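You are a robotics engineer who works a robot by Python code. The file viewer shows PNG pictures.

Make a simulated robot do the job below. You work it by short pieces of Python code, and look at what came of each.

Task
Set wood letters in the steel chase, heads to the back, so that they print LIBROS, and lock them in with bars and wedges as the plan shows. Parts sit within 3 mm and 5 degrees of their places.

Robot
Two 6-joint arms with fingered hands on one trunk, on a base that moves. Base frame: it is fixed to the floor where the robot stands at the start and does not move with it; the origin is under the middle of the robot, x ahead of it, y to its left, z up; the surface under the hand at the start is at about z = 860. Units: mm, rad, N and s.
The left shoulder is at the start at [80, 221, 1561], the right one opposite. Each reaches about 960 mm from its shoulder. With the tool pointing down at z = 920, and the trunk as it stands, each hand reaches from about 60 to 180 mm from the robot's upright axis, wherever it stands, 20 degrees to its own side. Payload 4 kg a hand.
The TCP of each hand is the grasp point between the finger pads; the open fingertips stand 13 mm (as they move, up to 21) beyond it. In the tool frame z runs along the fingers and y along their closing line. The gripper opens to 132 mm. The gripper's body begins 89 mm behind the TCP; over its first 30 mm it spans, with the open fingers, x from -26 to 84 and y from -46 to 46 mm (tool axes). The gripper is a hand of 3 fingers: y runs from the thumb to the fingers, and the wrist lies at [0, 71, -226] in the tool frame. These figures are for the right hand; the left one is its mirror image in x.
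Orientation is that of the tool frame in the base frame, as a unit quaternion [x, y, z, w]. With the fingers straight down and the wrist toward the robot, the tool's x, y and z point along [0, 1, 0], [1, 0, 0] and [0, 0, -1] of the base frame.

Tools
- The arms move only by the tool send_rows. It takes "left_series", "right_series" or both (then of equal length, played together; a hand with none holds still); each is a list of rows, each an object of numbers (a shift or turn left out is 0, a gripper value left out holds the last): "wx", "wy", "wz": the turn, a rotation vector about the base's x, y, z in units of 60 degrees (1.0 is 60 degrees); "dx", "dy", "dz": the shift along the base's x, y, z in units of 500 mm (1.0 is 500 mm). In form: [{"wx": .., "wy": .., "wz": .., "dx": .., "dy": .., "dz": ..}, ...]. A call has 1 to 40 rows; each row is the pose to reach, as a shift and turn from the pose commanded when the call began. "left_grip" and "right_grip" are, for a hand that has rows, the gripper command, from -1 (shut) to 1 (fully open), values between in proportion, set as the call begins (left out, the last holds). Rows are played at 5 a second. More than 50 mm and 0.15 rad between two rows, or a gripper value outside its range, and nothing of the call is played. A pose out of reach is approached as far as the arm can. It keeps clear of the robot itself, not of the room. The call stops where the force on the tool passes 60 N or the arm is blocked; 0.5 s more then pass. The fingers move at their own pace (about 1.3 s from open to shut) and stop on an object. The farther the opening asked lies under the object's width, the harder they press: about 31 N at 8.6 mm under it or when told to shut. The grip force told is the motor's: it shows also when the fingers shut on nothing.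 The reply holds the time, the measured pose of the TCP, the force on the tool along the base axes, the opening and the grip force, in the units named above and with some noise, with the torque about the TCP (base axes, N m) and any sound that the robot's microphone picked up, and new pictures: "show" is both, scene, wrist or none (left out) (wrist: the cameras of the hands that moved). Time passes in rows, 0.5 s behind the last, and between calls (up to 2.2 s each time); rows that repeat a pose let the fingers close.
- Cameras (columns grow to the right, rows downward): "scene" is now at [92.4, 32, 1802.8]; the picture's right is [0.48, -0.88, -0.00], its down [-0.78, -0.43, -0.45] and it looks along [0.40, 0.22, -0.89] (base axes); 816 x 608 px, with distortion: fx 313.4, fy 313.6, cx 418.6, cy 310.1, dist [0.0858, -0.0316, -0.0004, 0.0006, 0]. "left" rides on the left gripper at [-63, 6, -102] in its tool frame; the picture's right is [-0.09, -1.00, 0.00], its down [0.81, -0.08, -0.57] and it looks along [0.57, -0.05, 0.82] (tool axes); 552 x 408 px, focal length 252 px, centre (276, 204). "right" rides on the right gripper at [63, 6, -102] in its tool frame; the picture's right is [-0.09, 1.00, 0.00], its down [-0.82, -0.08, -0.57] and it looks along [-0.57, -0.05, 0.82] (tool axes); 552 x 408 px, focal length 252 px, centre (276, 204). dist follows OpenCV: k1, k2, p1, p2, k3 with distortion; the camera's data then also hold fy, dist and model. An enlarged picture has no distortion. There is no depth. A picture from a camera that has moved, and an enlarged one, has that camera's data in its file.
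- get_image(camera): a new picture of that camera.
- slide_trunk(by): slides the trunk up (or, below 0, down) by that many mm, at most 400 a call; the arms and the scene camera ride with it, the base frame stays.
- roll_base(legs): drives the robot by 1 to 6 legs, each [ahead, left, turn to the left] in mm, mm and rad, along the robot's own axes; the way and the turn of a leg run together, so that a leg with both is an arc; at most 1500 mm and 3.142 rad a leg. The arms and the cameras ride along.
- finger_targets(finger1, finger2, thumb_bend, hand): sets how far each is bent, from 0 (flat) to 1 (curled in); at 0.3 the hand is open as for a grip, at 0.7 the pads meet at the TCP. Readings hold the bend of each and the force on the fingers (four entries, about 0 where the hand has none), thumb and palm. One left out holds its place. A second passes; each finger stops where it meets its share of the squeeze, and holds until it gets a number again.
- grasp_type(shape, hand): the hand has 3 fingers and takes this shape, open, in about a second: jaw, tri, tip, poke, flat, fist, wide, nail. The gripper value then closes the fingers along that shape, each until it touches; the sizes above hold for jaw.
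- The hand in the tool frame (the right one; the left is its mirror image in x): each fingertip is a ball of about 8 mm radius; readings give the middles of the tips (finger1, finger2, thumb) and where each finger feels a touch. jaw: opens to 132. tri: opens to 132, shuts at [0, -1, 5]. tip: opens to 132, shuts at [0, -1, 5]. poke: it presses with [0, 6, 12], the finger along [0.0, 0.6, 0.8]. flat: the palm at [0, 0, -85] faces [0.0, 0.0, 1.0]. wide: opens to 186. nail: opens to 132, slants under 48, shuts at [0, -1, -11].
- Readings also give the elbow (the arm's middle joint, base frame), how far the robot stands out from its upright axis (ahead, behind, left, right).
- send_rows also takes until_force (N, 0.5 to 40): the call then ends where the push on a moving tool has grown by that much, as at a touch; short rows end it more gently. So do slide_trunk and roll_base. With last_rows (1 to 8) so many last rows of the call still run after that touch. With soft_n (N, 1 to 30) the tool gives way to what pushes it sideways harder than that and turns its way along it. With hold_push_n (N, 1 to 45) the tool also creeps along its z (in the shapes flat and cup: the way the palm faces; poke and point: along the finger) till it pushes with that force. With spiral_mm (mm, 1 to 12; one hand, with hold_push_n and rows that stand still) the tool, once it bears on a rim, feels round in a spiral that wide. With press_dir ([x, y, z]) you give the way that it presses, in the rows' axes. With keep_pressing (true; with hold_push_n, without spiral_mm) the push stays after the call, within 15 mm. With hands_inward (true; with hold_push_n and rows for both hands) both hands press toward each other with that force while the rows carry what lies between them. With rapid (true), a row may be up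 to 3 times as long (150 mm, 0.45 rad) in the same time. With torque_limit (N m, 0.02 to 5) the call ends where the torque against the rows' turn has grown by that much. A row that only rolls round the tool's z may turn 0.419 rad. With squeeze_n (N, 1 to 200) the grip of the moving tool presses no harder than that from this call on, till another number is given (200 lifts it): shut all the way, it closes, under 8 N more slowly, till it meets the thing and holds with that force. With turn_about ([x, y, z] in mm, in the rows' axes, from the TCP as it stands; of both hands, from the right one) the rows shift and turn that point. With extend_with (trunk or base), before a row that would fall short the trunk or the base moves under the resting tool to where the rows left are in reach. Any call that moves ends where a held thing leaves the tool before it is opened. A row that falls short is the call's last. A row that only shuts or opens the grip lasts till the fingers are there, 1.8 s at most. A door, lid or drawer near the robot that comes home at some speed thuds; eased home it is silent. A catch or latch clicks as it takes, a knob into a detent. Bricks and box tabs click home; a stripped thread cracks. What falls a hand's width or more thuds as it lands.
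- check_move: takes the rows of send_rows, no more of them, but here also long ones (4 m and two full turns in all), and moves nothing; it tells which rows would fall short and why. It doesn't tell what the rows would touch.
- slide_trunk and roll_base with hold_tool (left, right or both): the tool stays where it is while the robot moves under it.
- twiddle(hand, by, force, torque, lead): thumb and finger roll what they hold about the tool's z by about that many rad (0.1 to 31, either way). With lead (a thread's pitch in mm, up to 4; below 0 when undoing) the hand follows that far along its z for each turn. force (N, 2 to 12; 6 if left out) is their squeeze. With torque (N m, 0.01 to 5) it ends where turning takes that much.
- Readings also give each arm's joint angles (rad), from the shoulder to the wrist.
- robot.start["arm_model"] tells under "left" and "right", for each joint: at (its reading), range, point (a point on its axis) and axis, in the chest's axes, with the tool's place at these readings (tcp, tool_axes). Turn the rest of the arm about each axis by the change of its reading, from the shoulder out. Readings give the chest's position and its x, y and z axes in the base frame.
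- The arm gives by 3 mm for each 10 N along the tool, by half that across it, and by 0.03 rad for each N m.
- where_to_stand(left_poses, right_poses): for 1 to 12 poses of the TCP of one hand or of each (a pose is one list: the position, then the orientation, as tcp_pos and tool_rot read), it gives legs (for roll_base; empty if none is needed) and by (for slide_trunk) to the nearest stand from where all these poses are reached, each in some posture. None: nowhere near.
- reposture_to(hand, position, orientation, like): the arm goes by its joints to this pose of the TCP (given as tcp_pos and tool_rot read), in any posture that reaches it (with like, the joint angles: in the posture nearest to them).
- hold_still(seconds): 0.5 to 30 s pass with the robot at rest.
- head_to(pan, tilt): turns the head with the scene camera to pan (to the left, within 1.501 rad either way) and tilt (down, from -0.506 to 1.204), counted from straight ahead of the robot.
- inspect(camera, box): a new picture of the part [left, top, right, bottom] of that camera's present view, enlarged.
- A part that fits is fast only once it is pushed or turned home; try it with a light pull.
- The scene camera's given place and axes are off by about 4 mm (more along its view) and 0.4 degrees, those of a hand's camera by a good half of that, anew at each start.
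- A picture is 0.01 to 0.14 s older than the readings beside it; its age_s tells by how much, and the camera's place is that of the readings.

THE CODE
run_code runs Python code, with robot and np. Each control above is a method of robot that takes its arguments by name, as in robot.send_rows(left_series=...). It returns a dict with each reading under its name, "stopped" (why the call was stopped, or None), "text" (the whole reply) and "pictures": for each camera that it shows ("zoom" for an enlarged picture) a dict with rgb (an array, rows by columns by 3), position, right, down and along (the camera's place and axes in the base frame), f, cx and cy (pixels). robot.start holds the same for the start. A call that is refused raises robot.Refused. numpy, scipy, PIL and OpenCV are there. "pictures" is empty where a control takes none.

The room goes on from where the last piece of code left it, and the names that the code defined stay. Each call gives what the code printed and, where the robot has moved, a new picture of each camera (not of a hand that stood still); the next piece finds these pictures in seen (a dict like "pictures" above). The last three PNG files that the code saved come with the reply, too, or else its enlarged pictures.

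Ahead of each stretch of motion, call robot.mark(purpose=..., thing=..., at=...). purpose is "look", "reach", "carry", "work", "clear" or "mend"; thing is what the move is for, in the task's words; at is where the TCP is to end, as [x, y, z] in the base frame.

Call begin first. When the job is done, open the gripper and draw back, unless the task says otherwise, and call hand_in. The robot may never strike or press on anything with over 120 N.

Request:
begin()

```text
The code runs in /workdir/runs/start0.
time: 0.0
left_tcp_pos: [728.7, 222.5, 1030.8]
left_tool_rot: [0.685, 0.685, 0.175, 0.175]
left_wrist_force: [0.1, -0.1, 0.9]
left_wrist_torque: [0.01, -0.01, 0.01]
left_gripper_width: 132.0
left_grip_force: 0.0
left_shape: jaw
left_bend: [0.3, 0.3, 0.3]
left_finger forces: [0.1, 0.1, 0.0, 0.0, 0.0, 0.1]
left_fingertips: [[-12.6, 74.0, 4.5], [11.5, 73.3, 5.0], [-0.2, -74.8, 4.3]]
left_joint angles: [0.0, 0.641, 0.0, 0.988, 0.0, -1.824, -0.002]
left_elbow: [336.9, 219.2, 1284.8]
right_tcp_pos: [566.0, 43.0, 986.1]
right_tool_rot: [0.707, 0.707, -0.001, 0.0]
right_wrist_force: [-0.6, -1.2, -0.2]
right_wrist_torque: [0.03, 0.01, -0.01]
right_gripper_width: 131.9
right_grip_force: 0.0
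right_shape: jaw
right_bend: [0.3, 0.3, 0.3]
right_finger forces: [0.1, 0.1, 0.0, 0.1, 0.1, 0.0]
right_fingertips: [[12.9, 74.2, 5.5], [-12.0, 74.9, 5.6], [0.0, -75.9, 4.0]]
right_joint angles: [-0.445, 0.745, 0.0, 0.649, 0.311, -2.021, 0.49]
right_elbow: [337.3, -97.9, 1306.6]
trunk travel left (down, up): [-813.0, 27.0]
robot x, y, heading: [3.8, 2.2, -0.001]
stands out: [807.0, 290.0, 294.0, 315.0]
chest position: [5.9, 1.8, 1561.0]
chest axes: [[1.0, 0.0, -0.0035], [0.0, 1.0, -0.0008], [0.0035, 0.0008, 1.0]]
head pan, tilt: [0.501, 1.098]
at 0 s; pictures: scene, right, left
```

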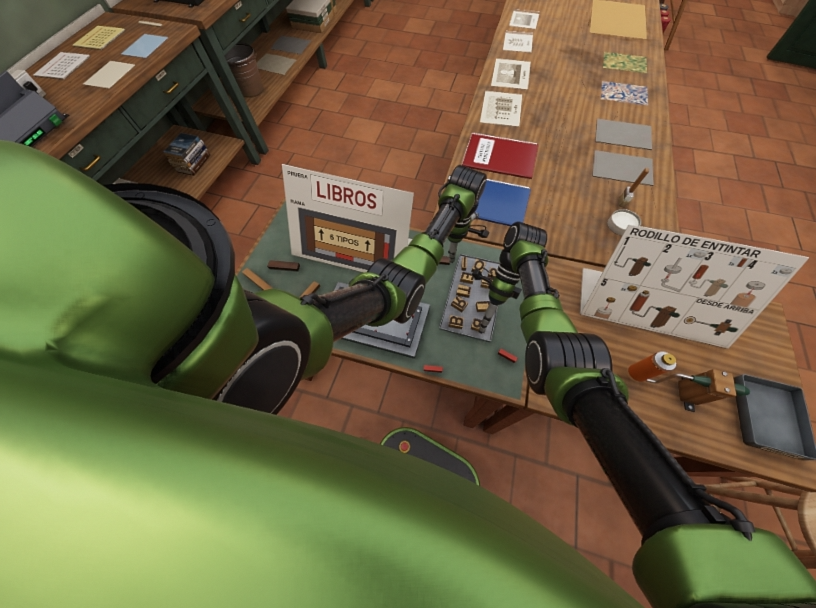

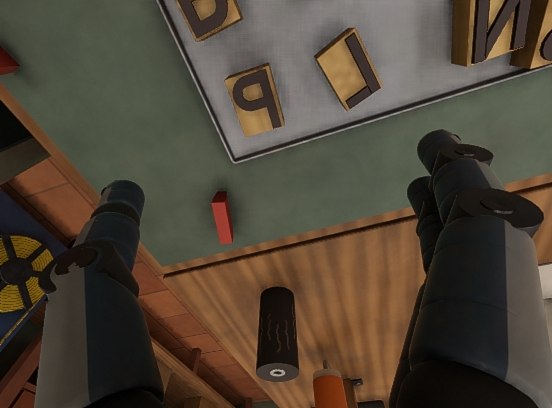

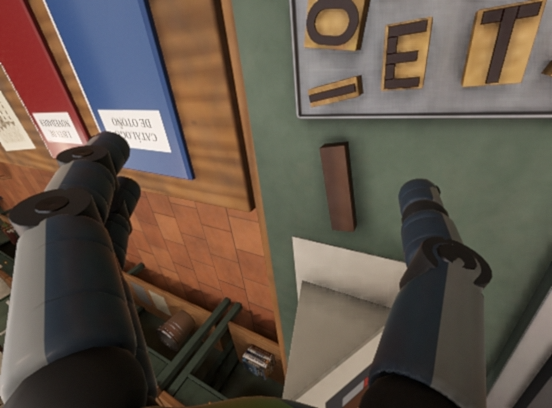

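```python
import numpy as np, cv2, json
from PIL import Image
print(robot.start.keys())
print(robot.start['text'] if 'text' in robot.start else '')
print(robot.start['arm_model'])
for k,v in robot.start['pictures'].items():
    print(k,{kk:vv for kk,vv in v.items() if kk!='rgb'})
r=robot.inspect(camera='scene',box=[270,150,430,280])
print(r['text'])
r=robot.inspect(camera='scene',box=[420,240,540,380])
r=robot.inspect(camera='scene',box=[230,240,450,390])
```

```text
dict_keys(['stopped', 'text', 'time', 'left_tcp_pos', 'left_tool_rot', 'left_wrist_force', 'left_wrist_torque', 'left_gripper_width', 'left_grip_force', 'left_shape', 'left_bend', 'left_finger forces', 'left_fingertips', 'left_joint angles', 'left_elbow', 'right_tcp_pos', 'right_tool_rot', 'right_wrist_force', 'right_wrist_torque', 'right_gripper_width', 'right_grip_force', 'right_shape', 'right_bend', 'right_finger forces', 'right_fingertips', 'right_joint angles', 'right_elbow', 'trunk travel left (down, up)', 'robot x, y, heading', 'stands out', 'chest position', 'chest axes', 'head pan, tilt', 'pictures', 'arm_model'])
time: 0.0
left_tcp_pos: [728.7, 222.5, 1030.8]
left_tool_rot: [0.685, 0.685, 0.175, 0.175]
left_wrist_force: [0.1, -0.1, 0.9]
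left_wrist_torque: [0.01, -0.01, 0.01]
left_gripper_width: 132.0
left_grip_force: 0.0
left_shape: jaw
left_bend: [0.3, 0.3, 0.3]
left_finger forces: [0.1, 0.1, 0.0, 0.0, 0.0, 0.1]
left_fingertips: [[-12.6, 74.0, 4.5], [11.5, 73.3, 5.0], [-0.2, -74.8, 4.3]]
left_joint angles: [0.0, 0.641, 0.0, 0.988, 0.0, -1.824, -0.002]
left_elbow: [336.9, 219.2, 1284.8]
right_tcp_pos: [566.0, 43.0, 986.1]
right_tool_rot: [0.707, 0.707, -0.001, 0.0]
right_wrist_force: [-0.6, -1.2, -0.2]
right_wrist_torque: [0.03, 0.01, -0.01]
right_gripper_width: 131.9
right_grip_force: 0.0
right_shape: jaw
right_bend: [0.3, 0.3, 0.3]
right_finger forces: [0.1, 0.1, 0.0, 0.1, 0.1, 0.0]
right_fingertips: [[12.9, 74.2, 5.5], [-12.0, 74.9, 5.6], [0.0, -75.9, 4.0]]
right_joint angles: [-0.445, 0.745, 0.0, 0.649, 0.311, -2.021, 0.49]
right_elbow: [337.3, -97.9, 1306.6]
trunk travel left (down, up): [-813.0, 27.0]
robot x, y, heading: [3.8, 2.2, -0.001]
stands out: [807.0, 290.0, 294.0, 315.0]
chest position: [5.9, 1.8, 1561.0]
chest axes: [[1.0, 0.0, -0.0035], [0.0, 1.0, -0.0008], [0.0035, 0.0008, 1.0]]
head pan, tilt: [0.501, 1.098]
{'left': {'at': [-0.00017, 0.64036, 0.0, 0.98821, -0.00052, -1.82422, -0.00157], 'range': [[-1.8675, 1.8675], [-1.15192, 2.16421], [0.0, 0.0], [0.03491, 2.56563], [-2.86234, 2.86234], [-2.00713, 2.00713], [-3.00197, 3.00197]], 'point': [[74.1, 219.6, 104.2], [74.5, 219.6, 0.6], [142.0, 219.7, -89.4], [330.0, 219.8, -276.5], [441.5, 219.8, -307.7], [673.6, 219.8, -293.4], [660.3, 219.9, -362.2]], 'axis': [[-0.0035, -0.0008, 1.0], [-0.0001, -1.0, -0.0008], [0.0, 0.0, 0.0], [-0.0001, -1.0, -0.0008], [-0.9981, 0.0002, -0.0613], [-0.0001, -1.0, -0.0012], [0.191, -0.0012, 0.9816]], 'slides': [False, False, False, False, False, False, False], 'tcp': [721.1, 219.9, -525.1], 'tool_axes':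 [[0.0017, 1.0, 0.0009], [0.8747, -0.002, 0.4846], [0.4846, 0.0, -0.8747]]}, 'right': {'at': [-0.44523, 0.74543, 0.0, 0.64996, 0.31137, -2.02161, 0.49026], 'range': [[-1.8675, 1.8675], [-1.15192, 2.16421], [0.0, 0.0], [0.03491, 2.56563], [-2.86234, 2.86234], [-2.00713, 2.00713], [-3.00197, 3.00197]], 'point': [[74.1, -222.1, 103.8], [74.5, -222.0, 0.2], [143.6, -189.1, -82.2], [330.1, -100.3, -248.6], [421.5, -56.7, -304.7], [628.4, 42.0, -344.5], [583.7, 42.0, -398.4]], 'axis': [[0.0035, 0.0008, -1.0], [0.4306, -0.9025, 0.0008], [0.0, 0.0, 0.0], [0.4306, -0.9025, 0.0008], [0.8893, 0.4242, -0.1711], [0.3627, -0.8819, -0.3011], [-0.6382, 0.0004, -0.7698]], 'slides': [False, False, False, False, False, False, False], 'tcp': [559.0, 42.1, -570.5], 'tool_axes': [[-0.0002, 1.0, 0.0006], [1.0, 0.0002, 0.0059], [0.0059, 0.0006, -1.0]]}}
scene {'position': array([  92.4,   32. , 1802.8]), 'right': array([ 0.48  , -0.8773, -0.001 ]), 'down': array([-0.7822, -0.4274, -0.4532]), 'along': array([ 0.3972,  0.2183, -0.8914]), 'f': 313.4, 'cx': 418.6, 'cy': 310.1, 'fy': 313.6, 'dist': array([ 0.0858, -0.0316, -0.0004,  0.0006,  0.    ]), 'model': 'radial', 'age_s': 0.039}
right {'position': array([ 572. ,  106.9, 1088.2]), 'right': array([ 0.9956, -0.0931, -0.002 ]), 'down': array([-0.075 , -0.8144,  0.5753]), 'along': array([-0.0552, -0.5727, -0.8179]), 'f': 252.1, 'cx': 276.0, 'cy': 204.0, 'age_s': 0.047}
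left {'position': array([ 684.3,  158.7, 1122.4]), 'right': array([-0.8736, -0.0911, -0.478 ]), 'down': array([-0.3414,  0.8146,  0.4689]), 'along': array([ 0.3468,  0.5728, -0.7427]), 'f': 252.1, 'cx': 276.0, 'cy': 204.0, 'age_s': 0.034}
4.76 times; it has an f, cx and cy of its own
at 0 s; pictures: 002_zoom.png, 003_zoom.png, 004_zoom.png
```

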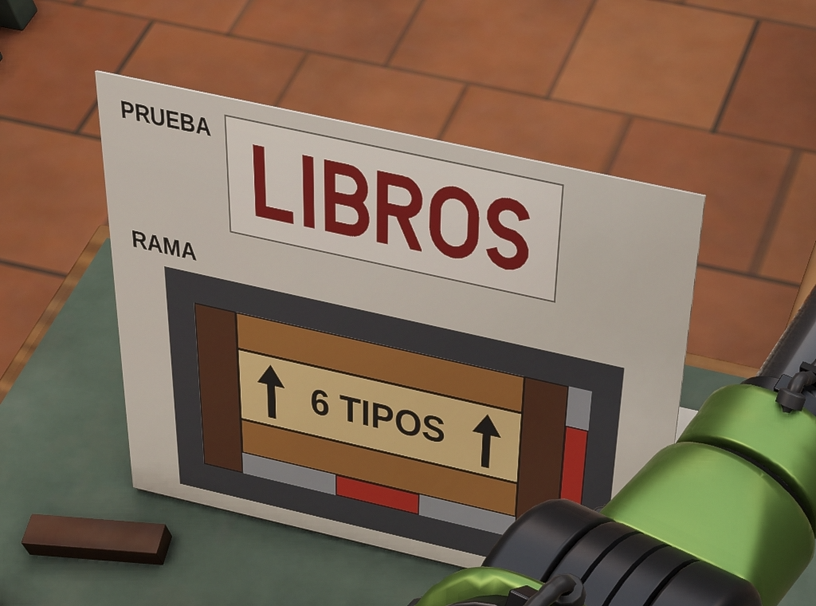

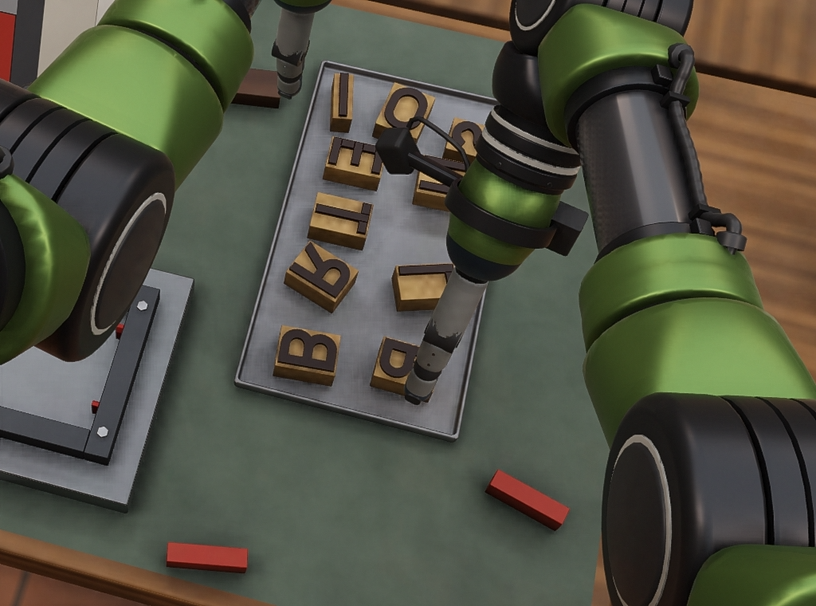

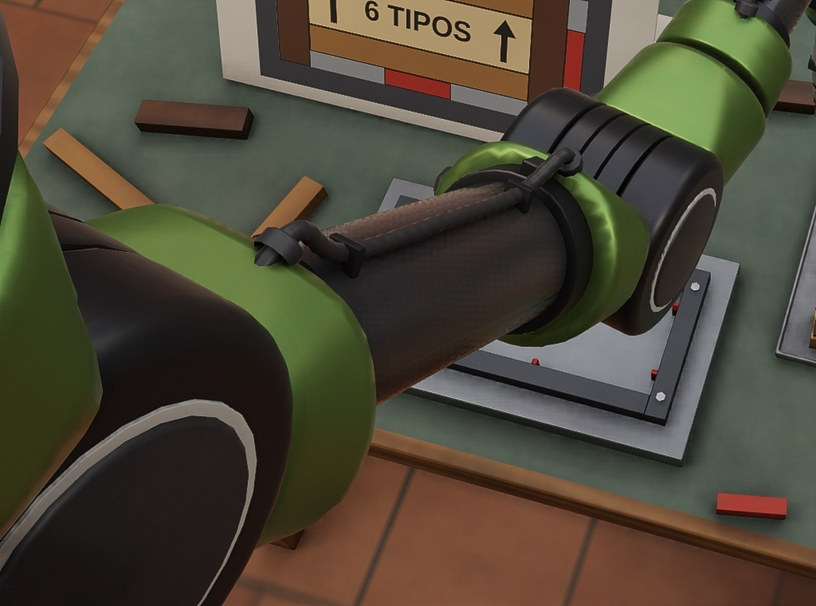

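```python
from scipy.spatial.transform import Rotation as Rot
np.set_printoptions(precision=2,suppress=True,linewidth=160)
def cam_R(p): return np.array([p['right'],p['down'],p['along']],float)
def ray(p,u,v):
    fy=p.get('fy',p['f'])
    if 'dist' in p and p['dist'] is not None and np.any(p['dist']):
        K=np.array([[p['f'],0,p['cx']],[0,fy,p['cy']],[0,0,1.]])
        xy=cv2.undistortPoints(np.array([[[u,v]]],float),K,np.array(p['dist'],float))[0,0]
    else: xy=[(u-p['cx'])/p['f'],(v-p['cy'])/fy]
    d=cam_R(p).T@np.array([xy[0],xy[1],1.])
    return np.array(p['position'],float),d/np.linalg.norm(d)
def onz(p,u,v,z):
    o,d=ray(p,u,v); return o+d*(z-o[2])/d[2]
def proj(p,X):
    X=np.atleast_2d(np.array(X,float))
    c=(X-np.array(p['position']))@cam_R(p).T
    x=c[:,0]/c[:,2];y=c[:,1]/c[:,2]
    if 'dist' in p and p['dist'] is not None and np.any(p['dist']):
        k1,k2,p1,p2,k3=p['dist']; r2=x*x+y*y; s=1+k1*r2+k2*r2**2+k3*r2**3
        x,y=x*s+2*p1*x*y+p2*(r2+2*x*x),y*s+p1*(r2+2*y*y)+2*p2*x*y
    return np.stack([p['f']*x+p['cx'],p.get('fy',p['f'])*y+p['cy']],1)
def ortho(p,x0,x1,y0,y1,z,s=3,grid=20,name=None):
    # top view: up = +x, right = -y
    H=int((x1-x0)*s);W=int((y1-y0)*s)
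    xs=x1-(np.arange(H)+.5)/s; ys=y1-(np.arange(W)+.5)/s
    X,Y=np.meshgrid(xs,ys,indexing='ij')
    uv=proj(p,np.stack([X.ravel(),Y.ravel(),np.full(X.size,z)],1)).astype(np.float32)
    im=cv2.remap(np.ascontiguousarray(p['rgb']),uv[:,0].reshape(H,W),uv[:,1].reshape(H,W),cv2.INTER_CUBIC)
    if grid:
        for x in np.arange(np.ceil(x0/grid)*grid,x1,grid):
            r=int((x1-x)*s); cv2.line(im,(0,r),(8,r),(255,255,0),1); cv2.putText(im,str(int(x)),(10,r+4),0,.35,(255,255,0),1)
        for y in np.arange(np.ceil(y0/grid)*grid,y1,grid):
            c=int((y1-y)*s); cv2.line(im,(c,0),(c,8),(255,255,0),1); cv2.putText(im,str(int(y)),(c-10,20),0,.35,(255,255,0),1)
    if name: Image.fromarray(im).save(name)
    return im
def zoom(cam,box):
    return robot.inspect(camera=cam,box=[int(b) for b in box])['pictures']['zoom']
S0=robot.start['pictures']
z1=zoom('scene',[225,220,545,400])
print({k:v for k,v in z1.items() if k!='rgb'},z1['rgb'].shape)
ortho(z1,350,950,-100,850,860,s=1.2,grid=50,name='o1.png');
```

```text
{'position': array([  92.4,   32. , 1802.8]), 'right': array([ 0.48, -0.88, -0.  ]), 'down': array([-0.78, -0.43, -0.45]), 'along': array([ 0.4 ,  0.22, -0.89]), 'f': 816.0, 'cx': 491.3, 'cy': 302.9, 'age_s': 0.039} (606, 816, 3)
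at 0 s; pictures: o1.png
```

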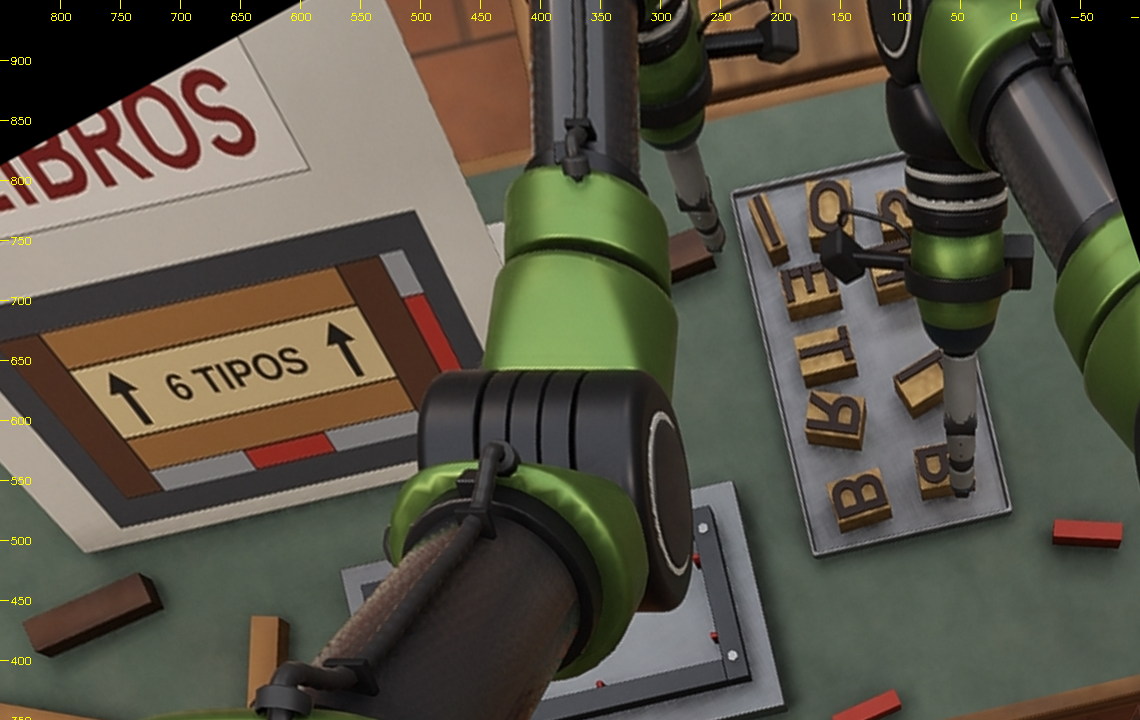

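```python
z2=zoom('scene',[215,200,555,450])
ortho(z2,150,900,-150,950,860,s=1.1,grid=50,name='o1.png');
zl=zoom('left',[276,0,552,240])
zr=zoom('right',[130,0,552,300])
Image.fromarray(zl['rgb']).save('zl.png');Image.fromarray(zr['rgb']).save('zr.png')
```

```text
at 0 s; pictures: o1.png, zl.png, zr.png
```

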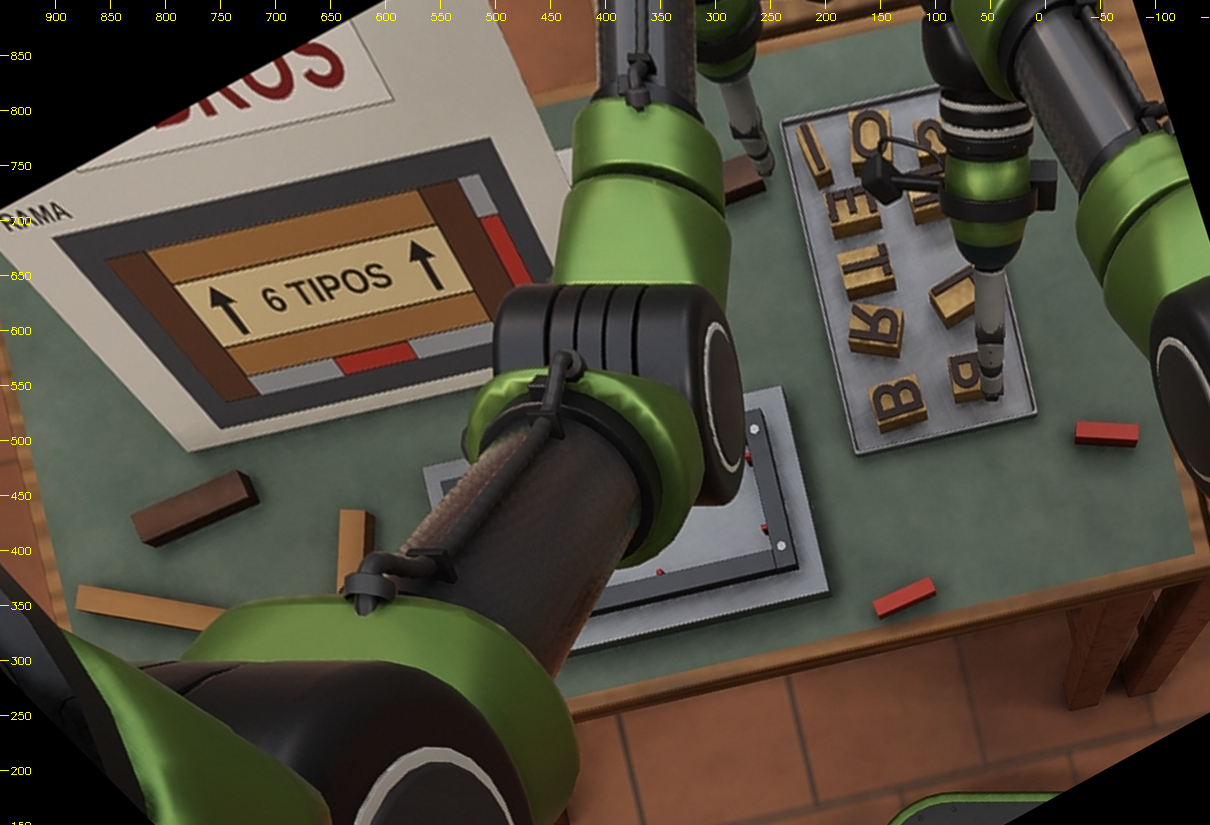

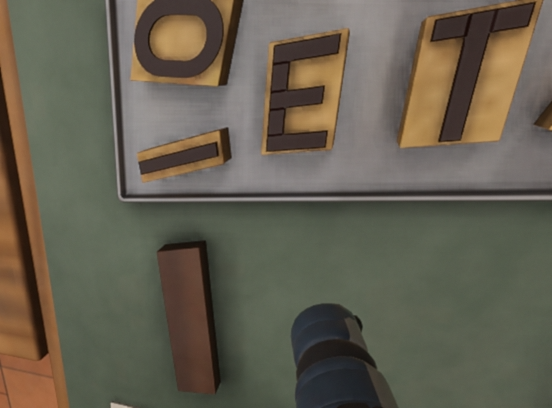

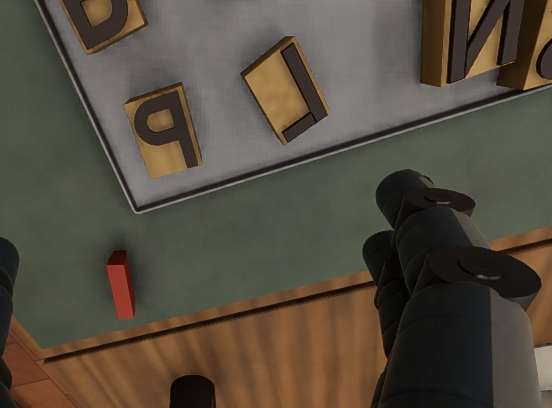

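```python
from scipy.optimize import least_squares
AM=robot.start['arm_model']
IDX=[0,1,3,4,5,6]
def fk_chest(hand,q,links=False):
    m=AM[hand]; R=np.eye(3); t=np.zeros(3); pts=[]
    for i in range(7):
        p=np.array(m['point'][i]); pts.append(R@p+t)
        if i==2: continue
        a=np.array(m['axis'][i]); a=a/np.linalg.norm(a)
        Ri=Rot.from_rotvec(a*(q[i]-m['at'][i])).as_matrix()
        t=R@(p-Ri@p)+t; R=R@Ri
    T=np.array(m['tool_axes']).T
    U,_,Vt=np.linalg.svd(T);T=U@Vt
    pos=R@np.array(m['tcp'])+t
    if links: return pos,R@T,np.array(pts)
    return pos,R@T
def Rz(a): return np.array([[np.cos(a),-np.sin(a),0],[np.sin(a),np.cos(a),0],[0,0,1.]])
RD=np.array([[0,1,0],[1,0,0],[0,0,-1.]]).T
def Rdown(yaw): return Rz(yaw)@RD   # tool y points along heading yaw
def ik(hand,pos,R,chest,q0):
    cp,cR=chest
    p=cR.T@(np.array(pos)-cp); Rc=cR.T@R
    rg=np.array(AM[hand]['range'])[IDX]
    def f(x):
        q=np.zeros(7);q[IDX]=x
        a,b=fk_chest(hand,q)
        return np.r_[(a-p),200*Rot.from_matrix(b@Rc.T).as_rotvec()]
    x0=np.clip(np.array(q0)[IDX],rg[:,0]+1e-3,rg[:,1]-1e-3)
    s=least_squares(f,x0,bounds=(rg[:,0],rg[:,1]),max_nfev=40)
    q=np.zeros(7);q[IDX]=s.x
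    marg=np.min(np.minimum(s.x-rg[:,0],rg[:,1]-s.x))
    return q,np.linalg.norm(s.fun),marg
st=robot.start
ch=(np.array(st['chest position']),np.array(st['chest axes']).T)
for h in ['left','right']:
    p,R=fk_chest(h,st[h+'_joint angles']); print(h,ch[1]@p+ch[0],st[h+'_tcp_pos'])
# sign
ps=S0['scene']
bl=onz(ps,291,257,860); print('sign bl',bl)
for uv in [(283,165),(413,193)]:
    o,d=ray(ps,*uv); n=np.array([np.cos(.25),np.sin(.25),0]); t=((bl-o)@n)/(d@n); print(o+t*d)
import time
t0=time.time()
qr=st['right_joint angles']
for zc in [1561,1450,1350,1250]:
  for (u,v) in [(516,43),(550,-228),(790,-210),(377,-190)]:
    out=''
    for sgn in (-1,1):
        q=np.array(qr);row=[]
        for yaw in range(0,181,15):
            q,e,m=ik('right',[u,v,885],Rdown(np.radians(sgn*yaw)),(np.array([0,0,zc]),np.eye(3)),q)
            row.append('#' if e<1 and m>.1 else ('+' if e<1 else '.'))
        out+=(''.join(row[::-1])+'|') if sgn<0 else ''.join(row[1:])
    print(zc,u,v,out)
print(time.time()-t0)
```

```text
left [ 725.5   221.23 1033.54] [728.7, 222.5, 1030.8]
right [562.62  43.1  987.97] [566.0, 43.0, 986.1]
sign bl [479.76 773.94 860.  ]
[ 515.23  635.   1271.74]
[ 595.01  322.58 1265.57]
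1561 516 43 .............|............
1561 550 -228 .############|###########.
1561 790 -210 .............|............
1561 377 -190 .########+...|...+#######+
1450 516 43 ...#######+..|.....+######
1450 550 -228 .............|............
1450 790 -210 .............|............
1450 377 -190 .............|............
1350 516 43 .............|............
1350 550 -228 .............|............
1350 790 -210 .............|............
1350 377 -190 .............|............
1250 516 43 .............|............
1250 550 -228 .............|............
1250 790 -210 .............|............
1250 377 -190 .............|............
15.581996440887451
at 0 s; pictures: none, as the robot has not moved
```

```python
def rot(a,t):
    a=np.asarray(a,float);a=a/np.linalg.norm(a);K=np.array([[0,-a[2],a[1]],[a[2],0,-a[0]],[-a[1],a[0],0]])
    return np.eye(3)+np.sin(t)*K+(1-np.cos(t))*K@K
def wrap(a): return (a+np.pi)%(2*np.pi)-np.pi
KM={}
for h in ['left','right']:
    q=np.zeros(7); p,R,pts=fk_chest(h,q,True)
    # axes at zero
    m=AM[h];Rr=np.eye(3);ax=[]
    for i in range(7):
        if i==2: ax.append(np.zeros(3));continue
        a=np.array(m['axis'][i]);a/=np.linalg.norm(a);ax.append(Rr@a);Rr=Rr@rot(a,-m['at'][i])
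    KM[h]=dict(p=p,R=R,pts=pts,ax=np.array(ax),w=R.T@(pts[5]-p),rg=np.array(m['range']))
    print(h,p,'\n',R,'\n',pts,'\n',np.array(ax),KM[h]['w'])
```

```text
left [ 168.74  220.35 -934.35] 
 [[-0.    0.76  0.65]
 [ 1.   -0.    0.  ]
 [ 0.    0.65 -0.76]] 
 [[  74.1   219.6   104.2 ]
 [  74.5   219.6     0.6 ]
 [  74.85  219.72 -111.9 ]
 [ 113.82  219.91 -374.26]
 [  76.23  219.98 -483.77]
 [  77.11  220.2  -716.31]
 [  77.43  220.27 -786.38]] 
 [[-0. -0.  1.]
 [ 0. -1. -0.]
 [ 0.  0.  0.]
 [ 0. -1. -0.]
 [-0. -0.  1.]
 [ 0. -1. -0.]
 [-0. -0.  1.]] [   0.03   70.74 -225.69]
right [ 168.57 -221.29 -934.76] 
 [[ 0.    0.76  0.65]
 [ 1.   -0.    0.  ]
 [ 0.    0.65 -0.76]] 
 [[  74.1  -222.1   103.8 ]
 [  74.5  -222.02    0.2 ]
 [  74.85 -221.93 -112.26]
 [ 113.76 -221.75 -374.64]
 [  76.19 -221.63 -484.14]
 [  77.   -221.43 -716.8 ]
 [  77.23 -221.39 -786.83]] 
 [[ 0.  0. -1.]
 [-0. -1. -0.]
 [ 0.  0.  0.]
 [-0. -1. -0.]
 [ 0.  0. -1.]
 [-0. -1. -0.]
 [ 0.  0. -1.]] [   0.01   70.74 -225.58]
at 0 s; pictures: none, as the robot has not moved
```

```python
def Ry(a): return np.array([[np.cos(a),0,np.sin(a)],[0,1,0],[-np.sin(a),0,np.cos(a)]])
def aik(hand,pos,R,chest):
    cp,cR=chest;K=KM[hand];sg=1 if hand=='left' else -1
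    p=cR.T@(np.array(pos,float)-cp);Rc=cR.T@R
    W=p+Rc@K['w'];S=K['pts'][1];d=W-S
    u=(K['pts'][3]-S)[[0,2]];f=(K['pts'][5]-K['pts'][3])[[0,2]]
    L1=np.linalg.norm(u);L2=np.linalg.norm(f);a1=np.arctan2(u[0],-u[1]);a2=np.arctan2(f[0],-f[1])
    az=np.arctan2(d[1],d[0]);r=np.hypot(d[0],d[1]);D=np.hypot(r,d[2])
    c=(D*D-L1*L1-L2*L2)/(2*L1*L2)
    if abs(c)>1: return []
    b=np.arccos(c);q3=b+a1-a2
    q1=np.arctan2(r,-d[2])-np.arctan2(L2*np.sin(b),L1+L2*np.cos(b))-a1
    M=(Rz(az)@Ry(-(q1+q3))).T@Rc@K['R'].T   # = Rz(a) Ry(-q5) Rz(c)
    out=[]
    for s in (1,-1):
        be=s*np.arccos(np.clip(M[2,2],-1,1))
        a=np.arctan2(s*M[1,2],s*M[0,2]);cc=np.arctan2(s*M[2,1],-s*M[2,0])
        q=np.array([sg*az,q1,0,q3,sg*a,-be,sg*cc]);rg=K['rg']
        mg=np.min(np.minimum(q-rg[:,0],rg[:,1]-q)[IDX]);out.append((q,mg))
    return out
print(aik('right',st['right_tcp_pos'],Rot.from_quat(st['right_tool_rot']).as_matrix(),ch),st['right_joint angles'])
print(aik('left',st['left_tcp_pos'],Rot.from_quat(st['left_tool_rot']).as_matrix(),ch),st['left_joint angles'])
def rmap(hand,pos,chest,y0=0):
    rows=[]
    for b in (0,1):
        s=''
        for yaw in range(-180,181,10):
            o=aik(hand,pos,Rdown(np.radians(yaw)+y0),chest)
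            ch_='.' if not o or o[b][1]<0 else ('#' if o[b][1]>.12 else '+')
            s+=('['+ch_+']') if yaw%90==0 else ch_
        rows.append(s)
    return '   '.join(rows)
for zc in [1561,1500,1450,1400,1350,1250]:
  for (u,v) in [(516,140),(516,43),(550,-228),(790,-210),(377,-190)]:
    print(zc,u,v,'\t',rmap('right',[u,v,885],(np.array([0,0,zc]),np.eye(3))))
```

```text
[(array([-0.44,  0.77,  0.  ,  0.59,  0.31, -2.  ,  0.48]), np.float64(0.011405562740207209)), (array([-0.44,  0.77,  0.  ,  0.59, -2.84,  2.  , -2.66]), np.float64(0.011405562740207209))] [-0.445, 0.745, 0.0, 0.649, 0.311, -2.021, 0.49]
[(array([ 0.  ,  0.66,  0.  ,  0.95, -0.  , -1.81, -0.  ]), np.float64(0.19951292941840193)), (array([0.  , 0.66, 0.  , 0.95, 3.14, 1.81, 3.14]), np.float64(-0.2788341894985189))] [0.0, 0.641, 0.0, 0.988, 0.0, -1.824, -0.002]
1561 516 140 	 [#]###.####[#]##......[.]........[.]....####[#]   [#]#+...###[#]##......[.]........[.]....####[#]
1561 516 43 	 [#]##.#####[#]#######.[.]........[#]########[#]   [#]+...+###[#]#######.[.]........[#]########[#]
1561 550 -228 	 [.]########[#]########[+]########[#]########[.]   [.].+######[#]####++..[.]..+#####[#]######+.[.]
1561 790 -210 	 [.]........[.]........[.]........[.]........[.]   [.]........[.]........[.]........[.]........[.]
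1561 377 -190 	 [+].#######[#]###+....[.].....+##[#]########[+]   [.].+######[#]###+....[.].....+##[#]#######+[.]
1500 516 140 	 [#]##+.####[#]######..[.]........[.].#######[#]   [#]#+...+##[#]######..[.]........[.].#######[#]
1500 516 43 	 [#]##.+####[#]######++[+]+....+++[#]########[#]   [#]+...+###[#]######++[+].....+++[#]########[#]
1500 550 -228 	 [.]########[#]##++....[.]....++##[#]#######+[.]   [.].+######[#]##++....[.]....++##[#]######+.[.]
1500 790 -210 	 [.]........[.]........[.]........[.]........[.]   [.]........[.]........[.]........[.]........[.]
1500 377 -190 	 [+].#######[#]#+......[.].......+[#]########[+]   [.]..######[#]#+......[.].......+[#]#######+[.]
1450 516 140 	 [#]##+.+###[#]#######+[+]+.....++[#]########[#]   [#]#+...+##[#]#######+[+]+.....++[#]########[#]
1450 516 43 	 [#]#+.+####[#]####++..[.]........[+]+#######[#]   [#]+....###[#]####++..[.]........[+]+#######[#]
1450 550 -228 	 [.]+#######[#]#+......[.]......+#[#]#######+[.]   [.].+######[#]#+......[.]......+#[#]######..[.]
1450 790 -210 	 [.]........[.]........[.]........[.]........[.]   [.]........[.]........[.]........[.]........[.]
1450 377 -190 	 [+].#######[#]+.......[.]........[+]########[+]   [.]..+#####[#]+.......[.]........[+]######+.[.]
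1400 516 140 	 [#]##+.+###[#]#####++.[.]........[.]++######[#]   [#]+....+##[#]#####++.[.]........[.]++######[#]
1400 516 43 	 [#]#+.+####[#]###+....[.]........[.].+######[#]   [#]+....+##[#]###+....[.]........[.].+######[#]
1400 550 -228 	 [.]+#######[#]+.......[.].......+[#]#######+[.]   [.].+######[#]+.......[.].......+[#]#####+..[.]
1400 790 -210 	 [.]+##.....[.]........[.]........[.].....###[.]   [.].+#.....[.]........[.]........[.].....#+.[.]
1400 377 -190 	 [.].#######[+]........[.]........[.]+#######[.]   [.]..+#####[+]........[.]........[.]+#####+.[.]
1350 516 140 	 [#]##+.+###[#]####+...[.]........[.]..+#####[#]   [#]+.....+#[#]####+...[.]........[.]..+#####[#]
1350 516 43 	 [#]#+.+####[#]##+.....[.]........[.]..+#####[#]   [+].....+##[#]##+.....[.]........[.]..+#####[+]
1350 550 -228 	 [.]+######+[+]........[.]........[+]#######+[.]   [.]..+####+[+]........[.]........[+]#####+..[.]
1350 790 -210 	 [.]+####...[.]........[.]........[.]...#####[.]   [.].+###...[.]........[.]........[.]...###+.[.]
1350 377 -190 	 [.].######+[.]........[.]........[.].+######[.]   [.]..+####+[.]........[.]........[.].+####+.[.]
1250 516 140 	 [#]##+.+###[#]##+.....[.]........[.]....+###[#]   [#]+.....+#[#]##+.....[.]........[.]....+###[#]
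1250 516 43 	 [#]#+..####[#]+.......[.]........[.]....+###[#]   [+].....+##[#]+.......[.]........[.]....+###[+]
1250 550 -228 	 [.]+####++.[.]........[.]........[.].++####.[.]   [.]..+##++.[.]........[.]........[.].++##+..[.]
1250 790 -210 	 [.]+#######[.]........[.]........[.].######+[.]   [.]..+#####[.]........[.]........[.].####+..[.]
1250 377 -190 	 [.]..++++..[.]........[.]........[.]....+++.[.]   [.]..++++..[.]........[.]........[.]....+++.[.]
at 0 s; pictures: none, as the robot has not moved
```

```python
za=zoom('scene',[413,354,453,384]); zb=zoom('scene',[487,340,527,370]); zc_=zoom('scene',[350,295,440,362])
zd=zoom('right',[180,180,264,250])
def up(a,s): return cv2.resize(a,None,fx=s,fy=s,interpolation=cv2.INTER_CUBIC)
print(za['rgb'].shape,zd['rgb'].shape)
Image.fromarray(np.hstack([za['rgb'],zb['rgb']])).save('a.png')
Image.fromarray(zc_['rgb']).save('b.png');Image.fromarray(up(zd['rgb'],1.5)).save('c.png')
```

```text
(606, 816, 3) (408, 552, 3)
at 0 s; pictures: a.png, b.png, c.png
```

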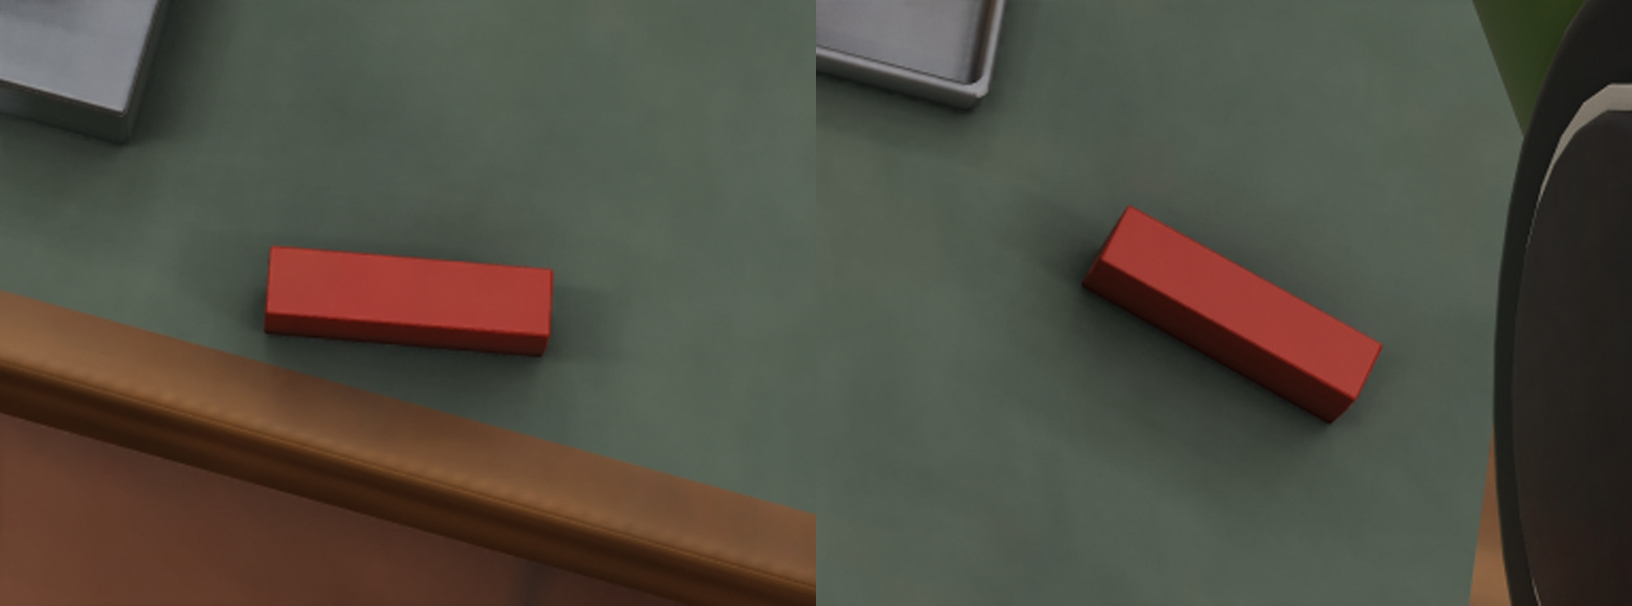

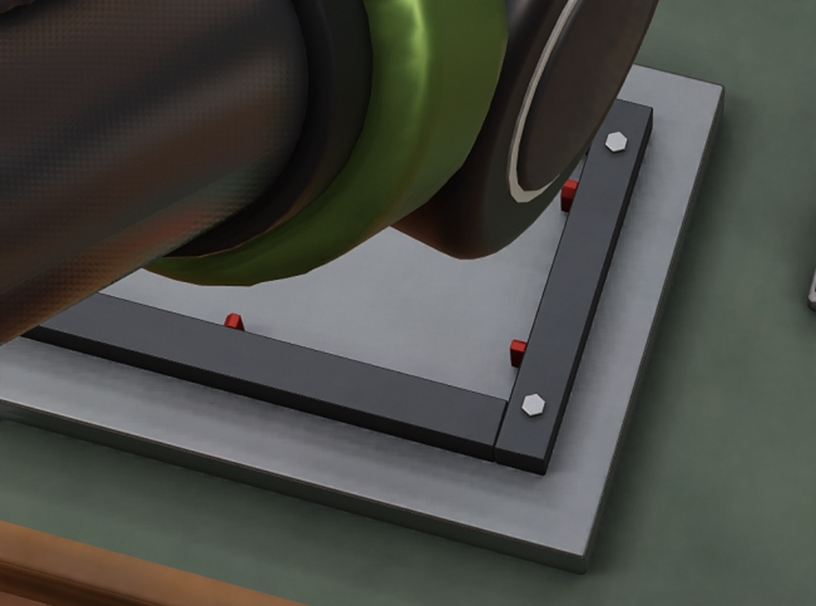

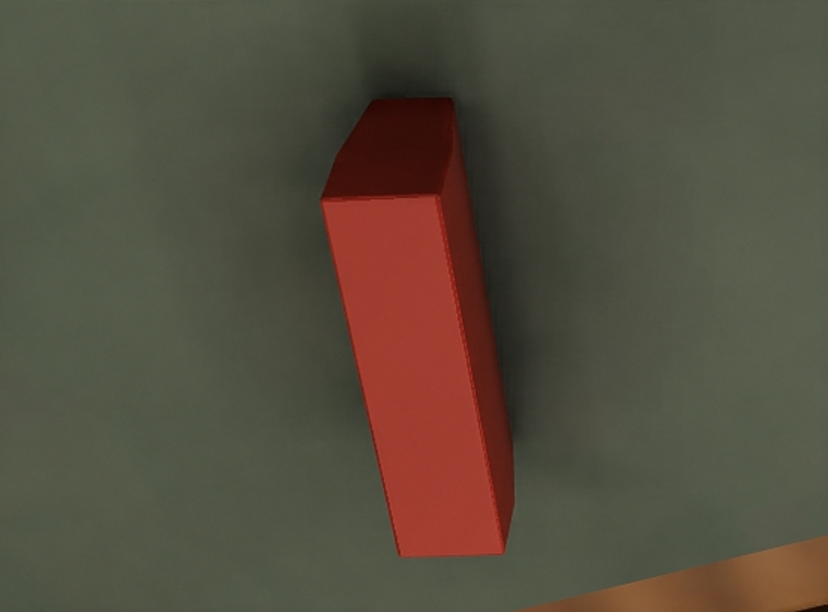

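```python
zs=zoom('scene',[270,150,430,280])
print({k:v for k,v in zs.items() if k!='rgb'})
bl=onz(zs,133,489,861); bm=onz(zs,464,563,861); print(bl,bm,np.degrees(np.arctan2(*(bm-bl)[[1,0]]))+90)
e=(bm-bl)/np.linalg.norm(bm-bl)
# top-left lies in the plane through bl normal to e
o,d=ray(zs,96,71); t=((bl-o)@e)/(d@e); tl=o+t*d; print('tl',tl)
n=np.cross(e,tl-bl);n/=np.linalg.norm(n)
def onsign(u,v):
    o,d=ray(zs,u,v); t=((bl-o)@n)/(d@n); X=o+t*d; w=np.cross(n,e); return X,np.array([(X-bl)@e,(X-bl)@w])
print('tr',onsign(705,195))
for nm,uv in dict(oTL=(165,267),oTR=(624,368),oBL=(180,484),iTL=(195,303),iTR=(592,391),iBL=(205,465),dl_TR=(237,312),dl_BR=(243,473),top_BL=(238,349),typ_BL=(241,419),bar_BL=(242,453),w1TL=(337,474),w1BR=(418,514),dr_TL=(524,376),dr_TR=(568,386),w2TL=(566,426),w2TR=(587,431)).items():
    print(nm,onsign(*uv)[1])
# chase
for nm,uv,z in [('stoneFRbot',(584,571),860),('stoneFRtop',(585,553),872),('stoneBRtop',(724,86),872),('stoneFLtop',(0,401),872),('chaseFRtop',(547,461),888),('chaseBRtop',(652,108),888),('inFR',(507,401),888)]:
    print(nm,onz(zc_,*uv,z))
```

```text
{'position': array([  92.4,   32. , 1802.8]), 'right': array([ 0.48, -0.88, -0.  ]), 'down': array([-0.78, -0.43, -0.45]), 'along': array([ 0.4 ,  0.22, -0.89]), 'f': 1491.6, 'cx': 728.5, 'cy': 746.3, 'age_s': 0.039}
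[486.92 776.19 861.  ] [552.53 512.62 861.  ] 13.976848172561091
tl [ 638.94  814.03 1118.56]
tr (array([ 738.3 ,  403.22, 1113.95]), array([422.65, 296.06]))
oTL [ 40.6  178.87]
oTR [380.7  173.88]
oBL [40.41 13.12]
iTL [ 62.2  157.33]
iTR [359.56 153.15]
iBL [62.4  33.52]
dl_TR [ 94.55 157.1 ]
dl_BR [93.48 33.82]
top_BL [ 94.02 130.  ]
typ_BL [93.87 76.84]
bar_BL [93.42 49.91]
w1TL [169.64  49.72]
w1BR [234.08  31.82]
dr_TL [309.92 153.8 ]
dr_TR [342.12 153.17]
w2TL [342.88 124.06]
w2TR [358.42 123.63]
stoneFRbot [358.67 193.23 860.  ]
stoneFRtop [361.05 193.99 872.  ]
stoneBRtop [544.09 236.48 872.  ]
stoneFLtop [311.21 401.37 872.  ]
chaseFRtop [378.91 218.52 888.  ]
chaseBRtop [515.76 251.72 888.  ]
inFR [391.42 241.4  888.  ]
at 0 s; pictures: 013_zoom.png
```

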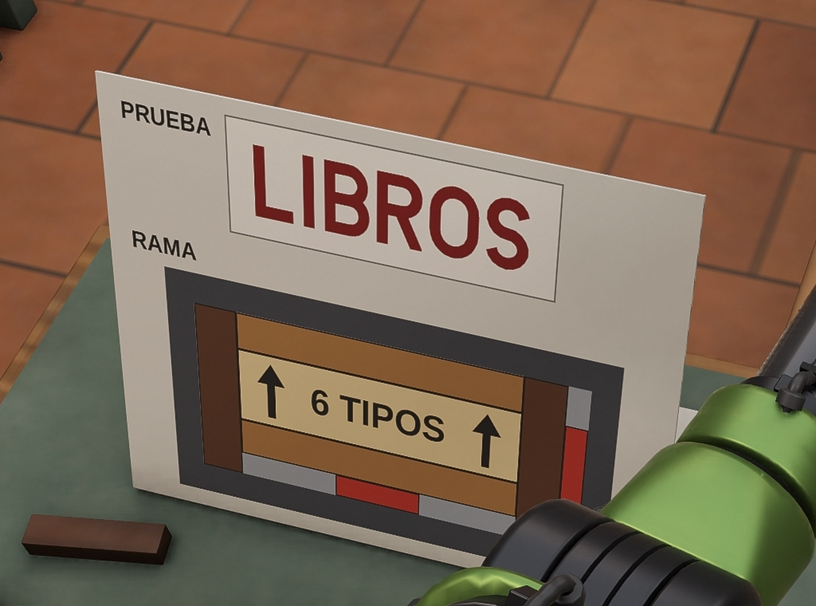

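```python
zL1=zoom('left',[280,130,420,240]); zL2=zoom('left',[296,0,450,115]); zR1=zoom('right',[210,10,400,150])
zR2=zoom('right',[430,0,552,90])
Image.fromarray(np.hstack([up(zL1['rgb'],1.5),up(zL2['rgb'],1.5)])).save('a.png')
Image.fromarray(np.hstack([up(zR1['rgb'],1.5),up(zR2['rgb'],1.5)])).save('b.png')
zT=zoom('scene',[435,248,515,345]);Image.fromarray(up(zT['rgb'],1.6)).save('c.png')
```

```text
at 0 s; pictures: a.png, b.png, c.png
```

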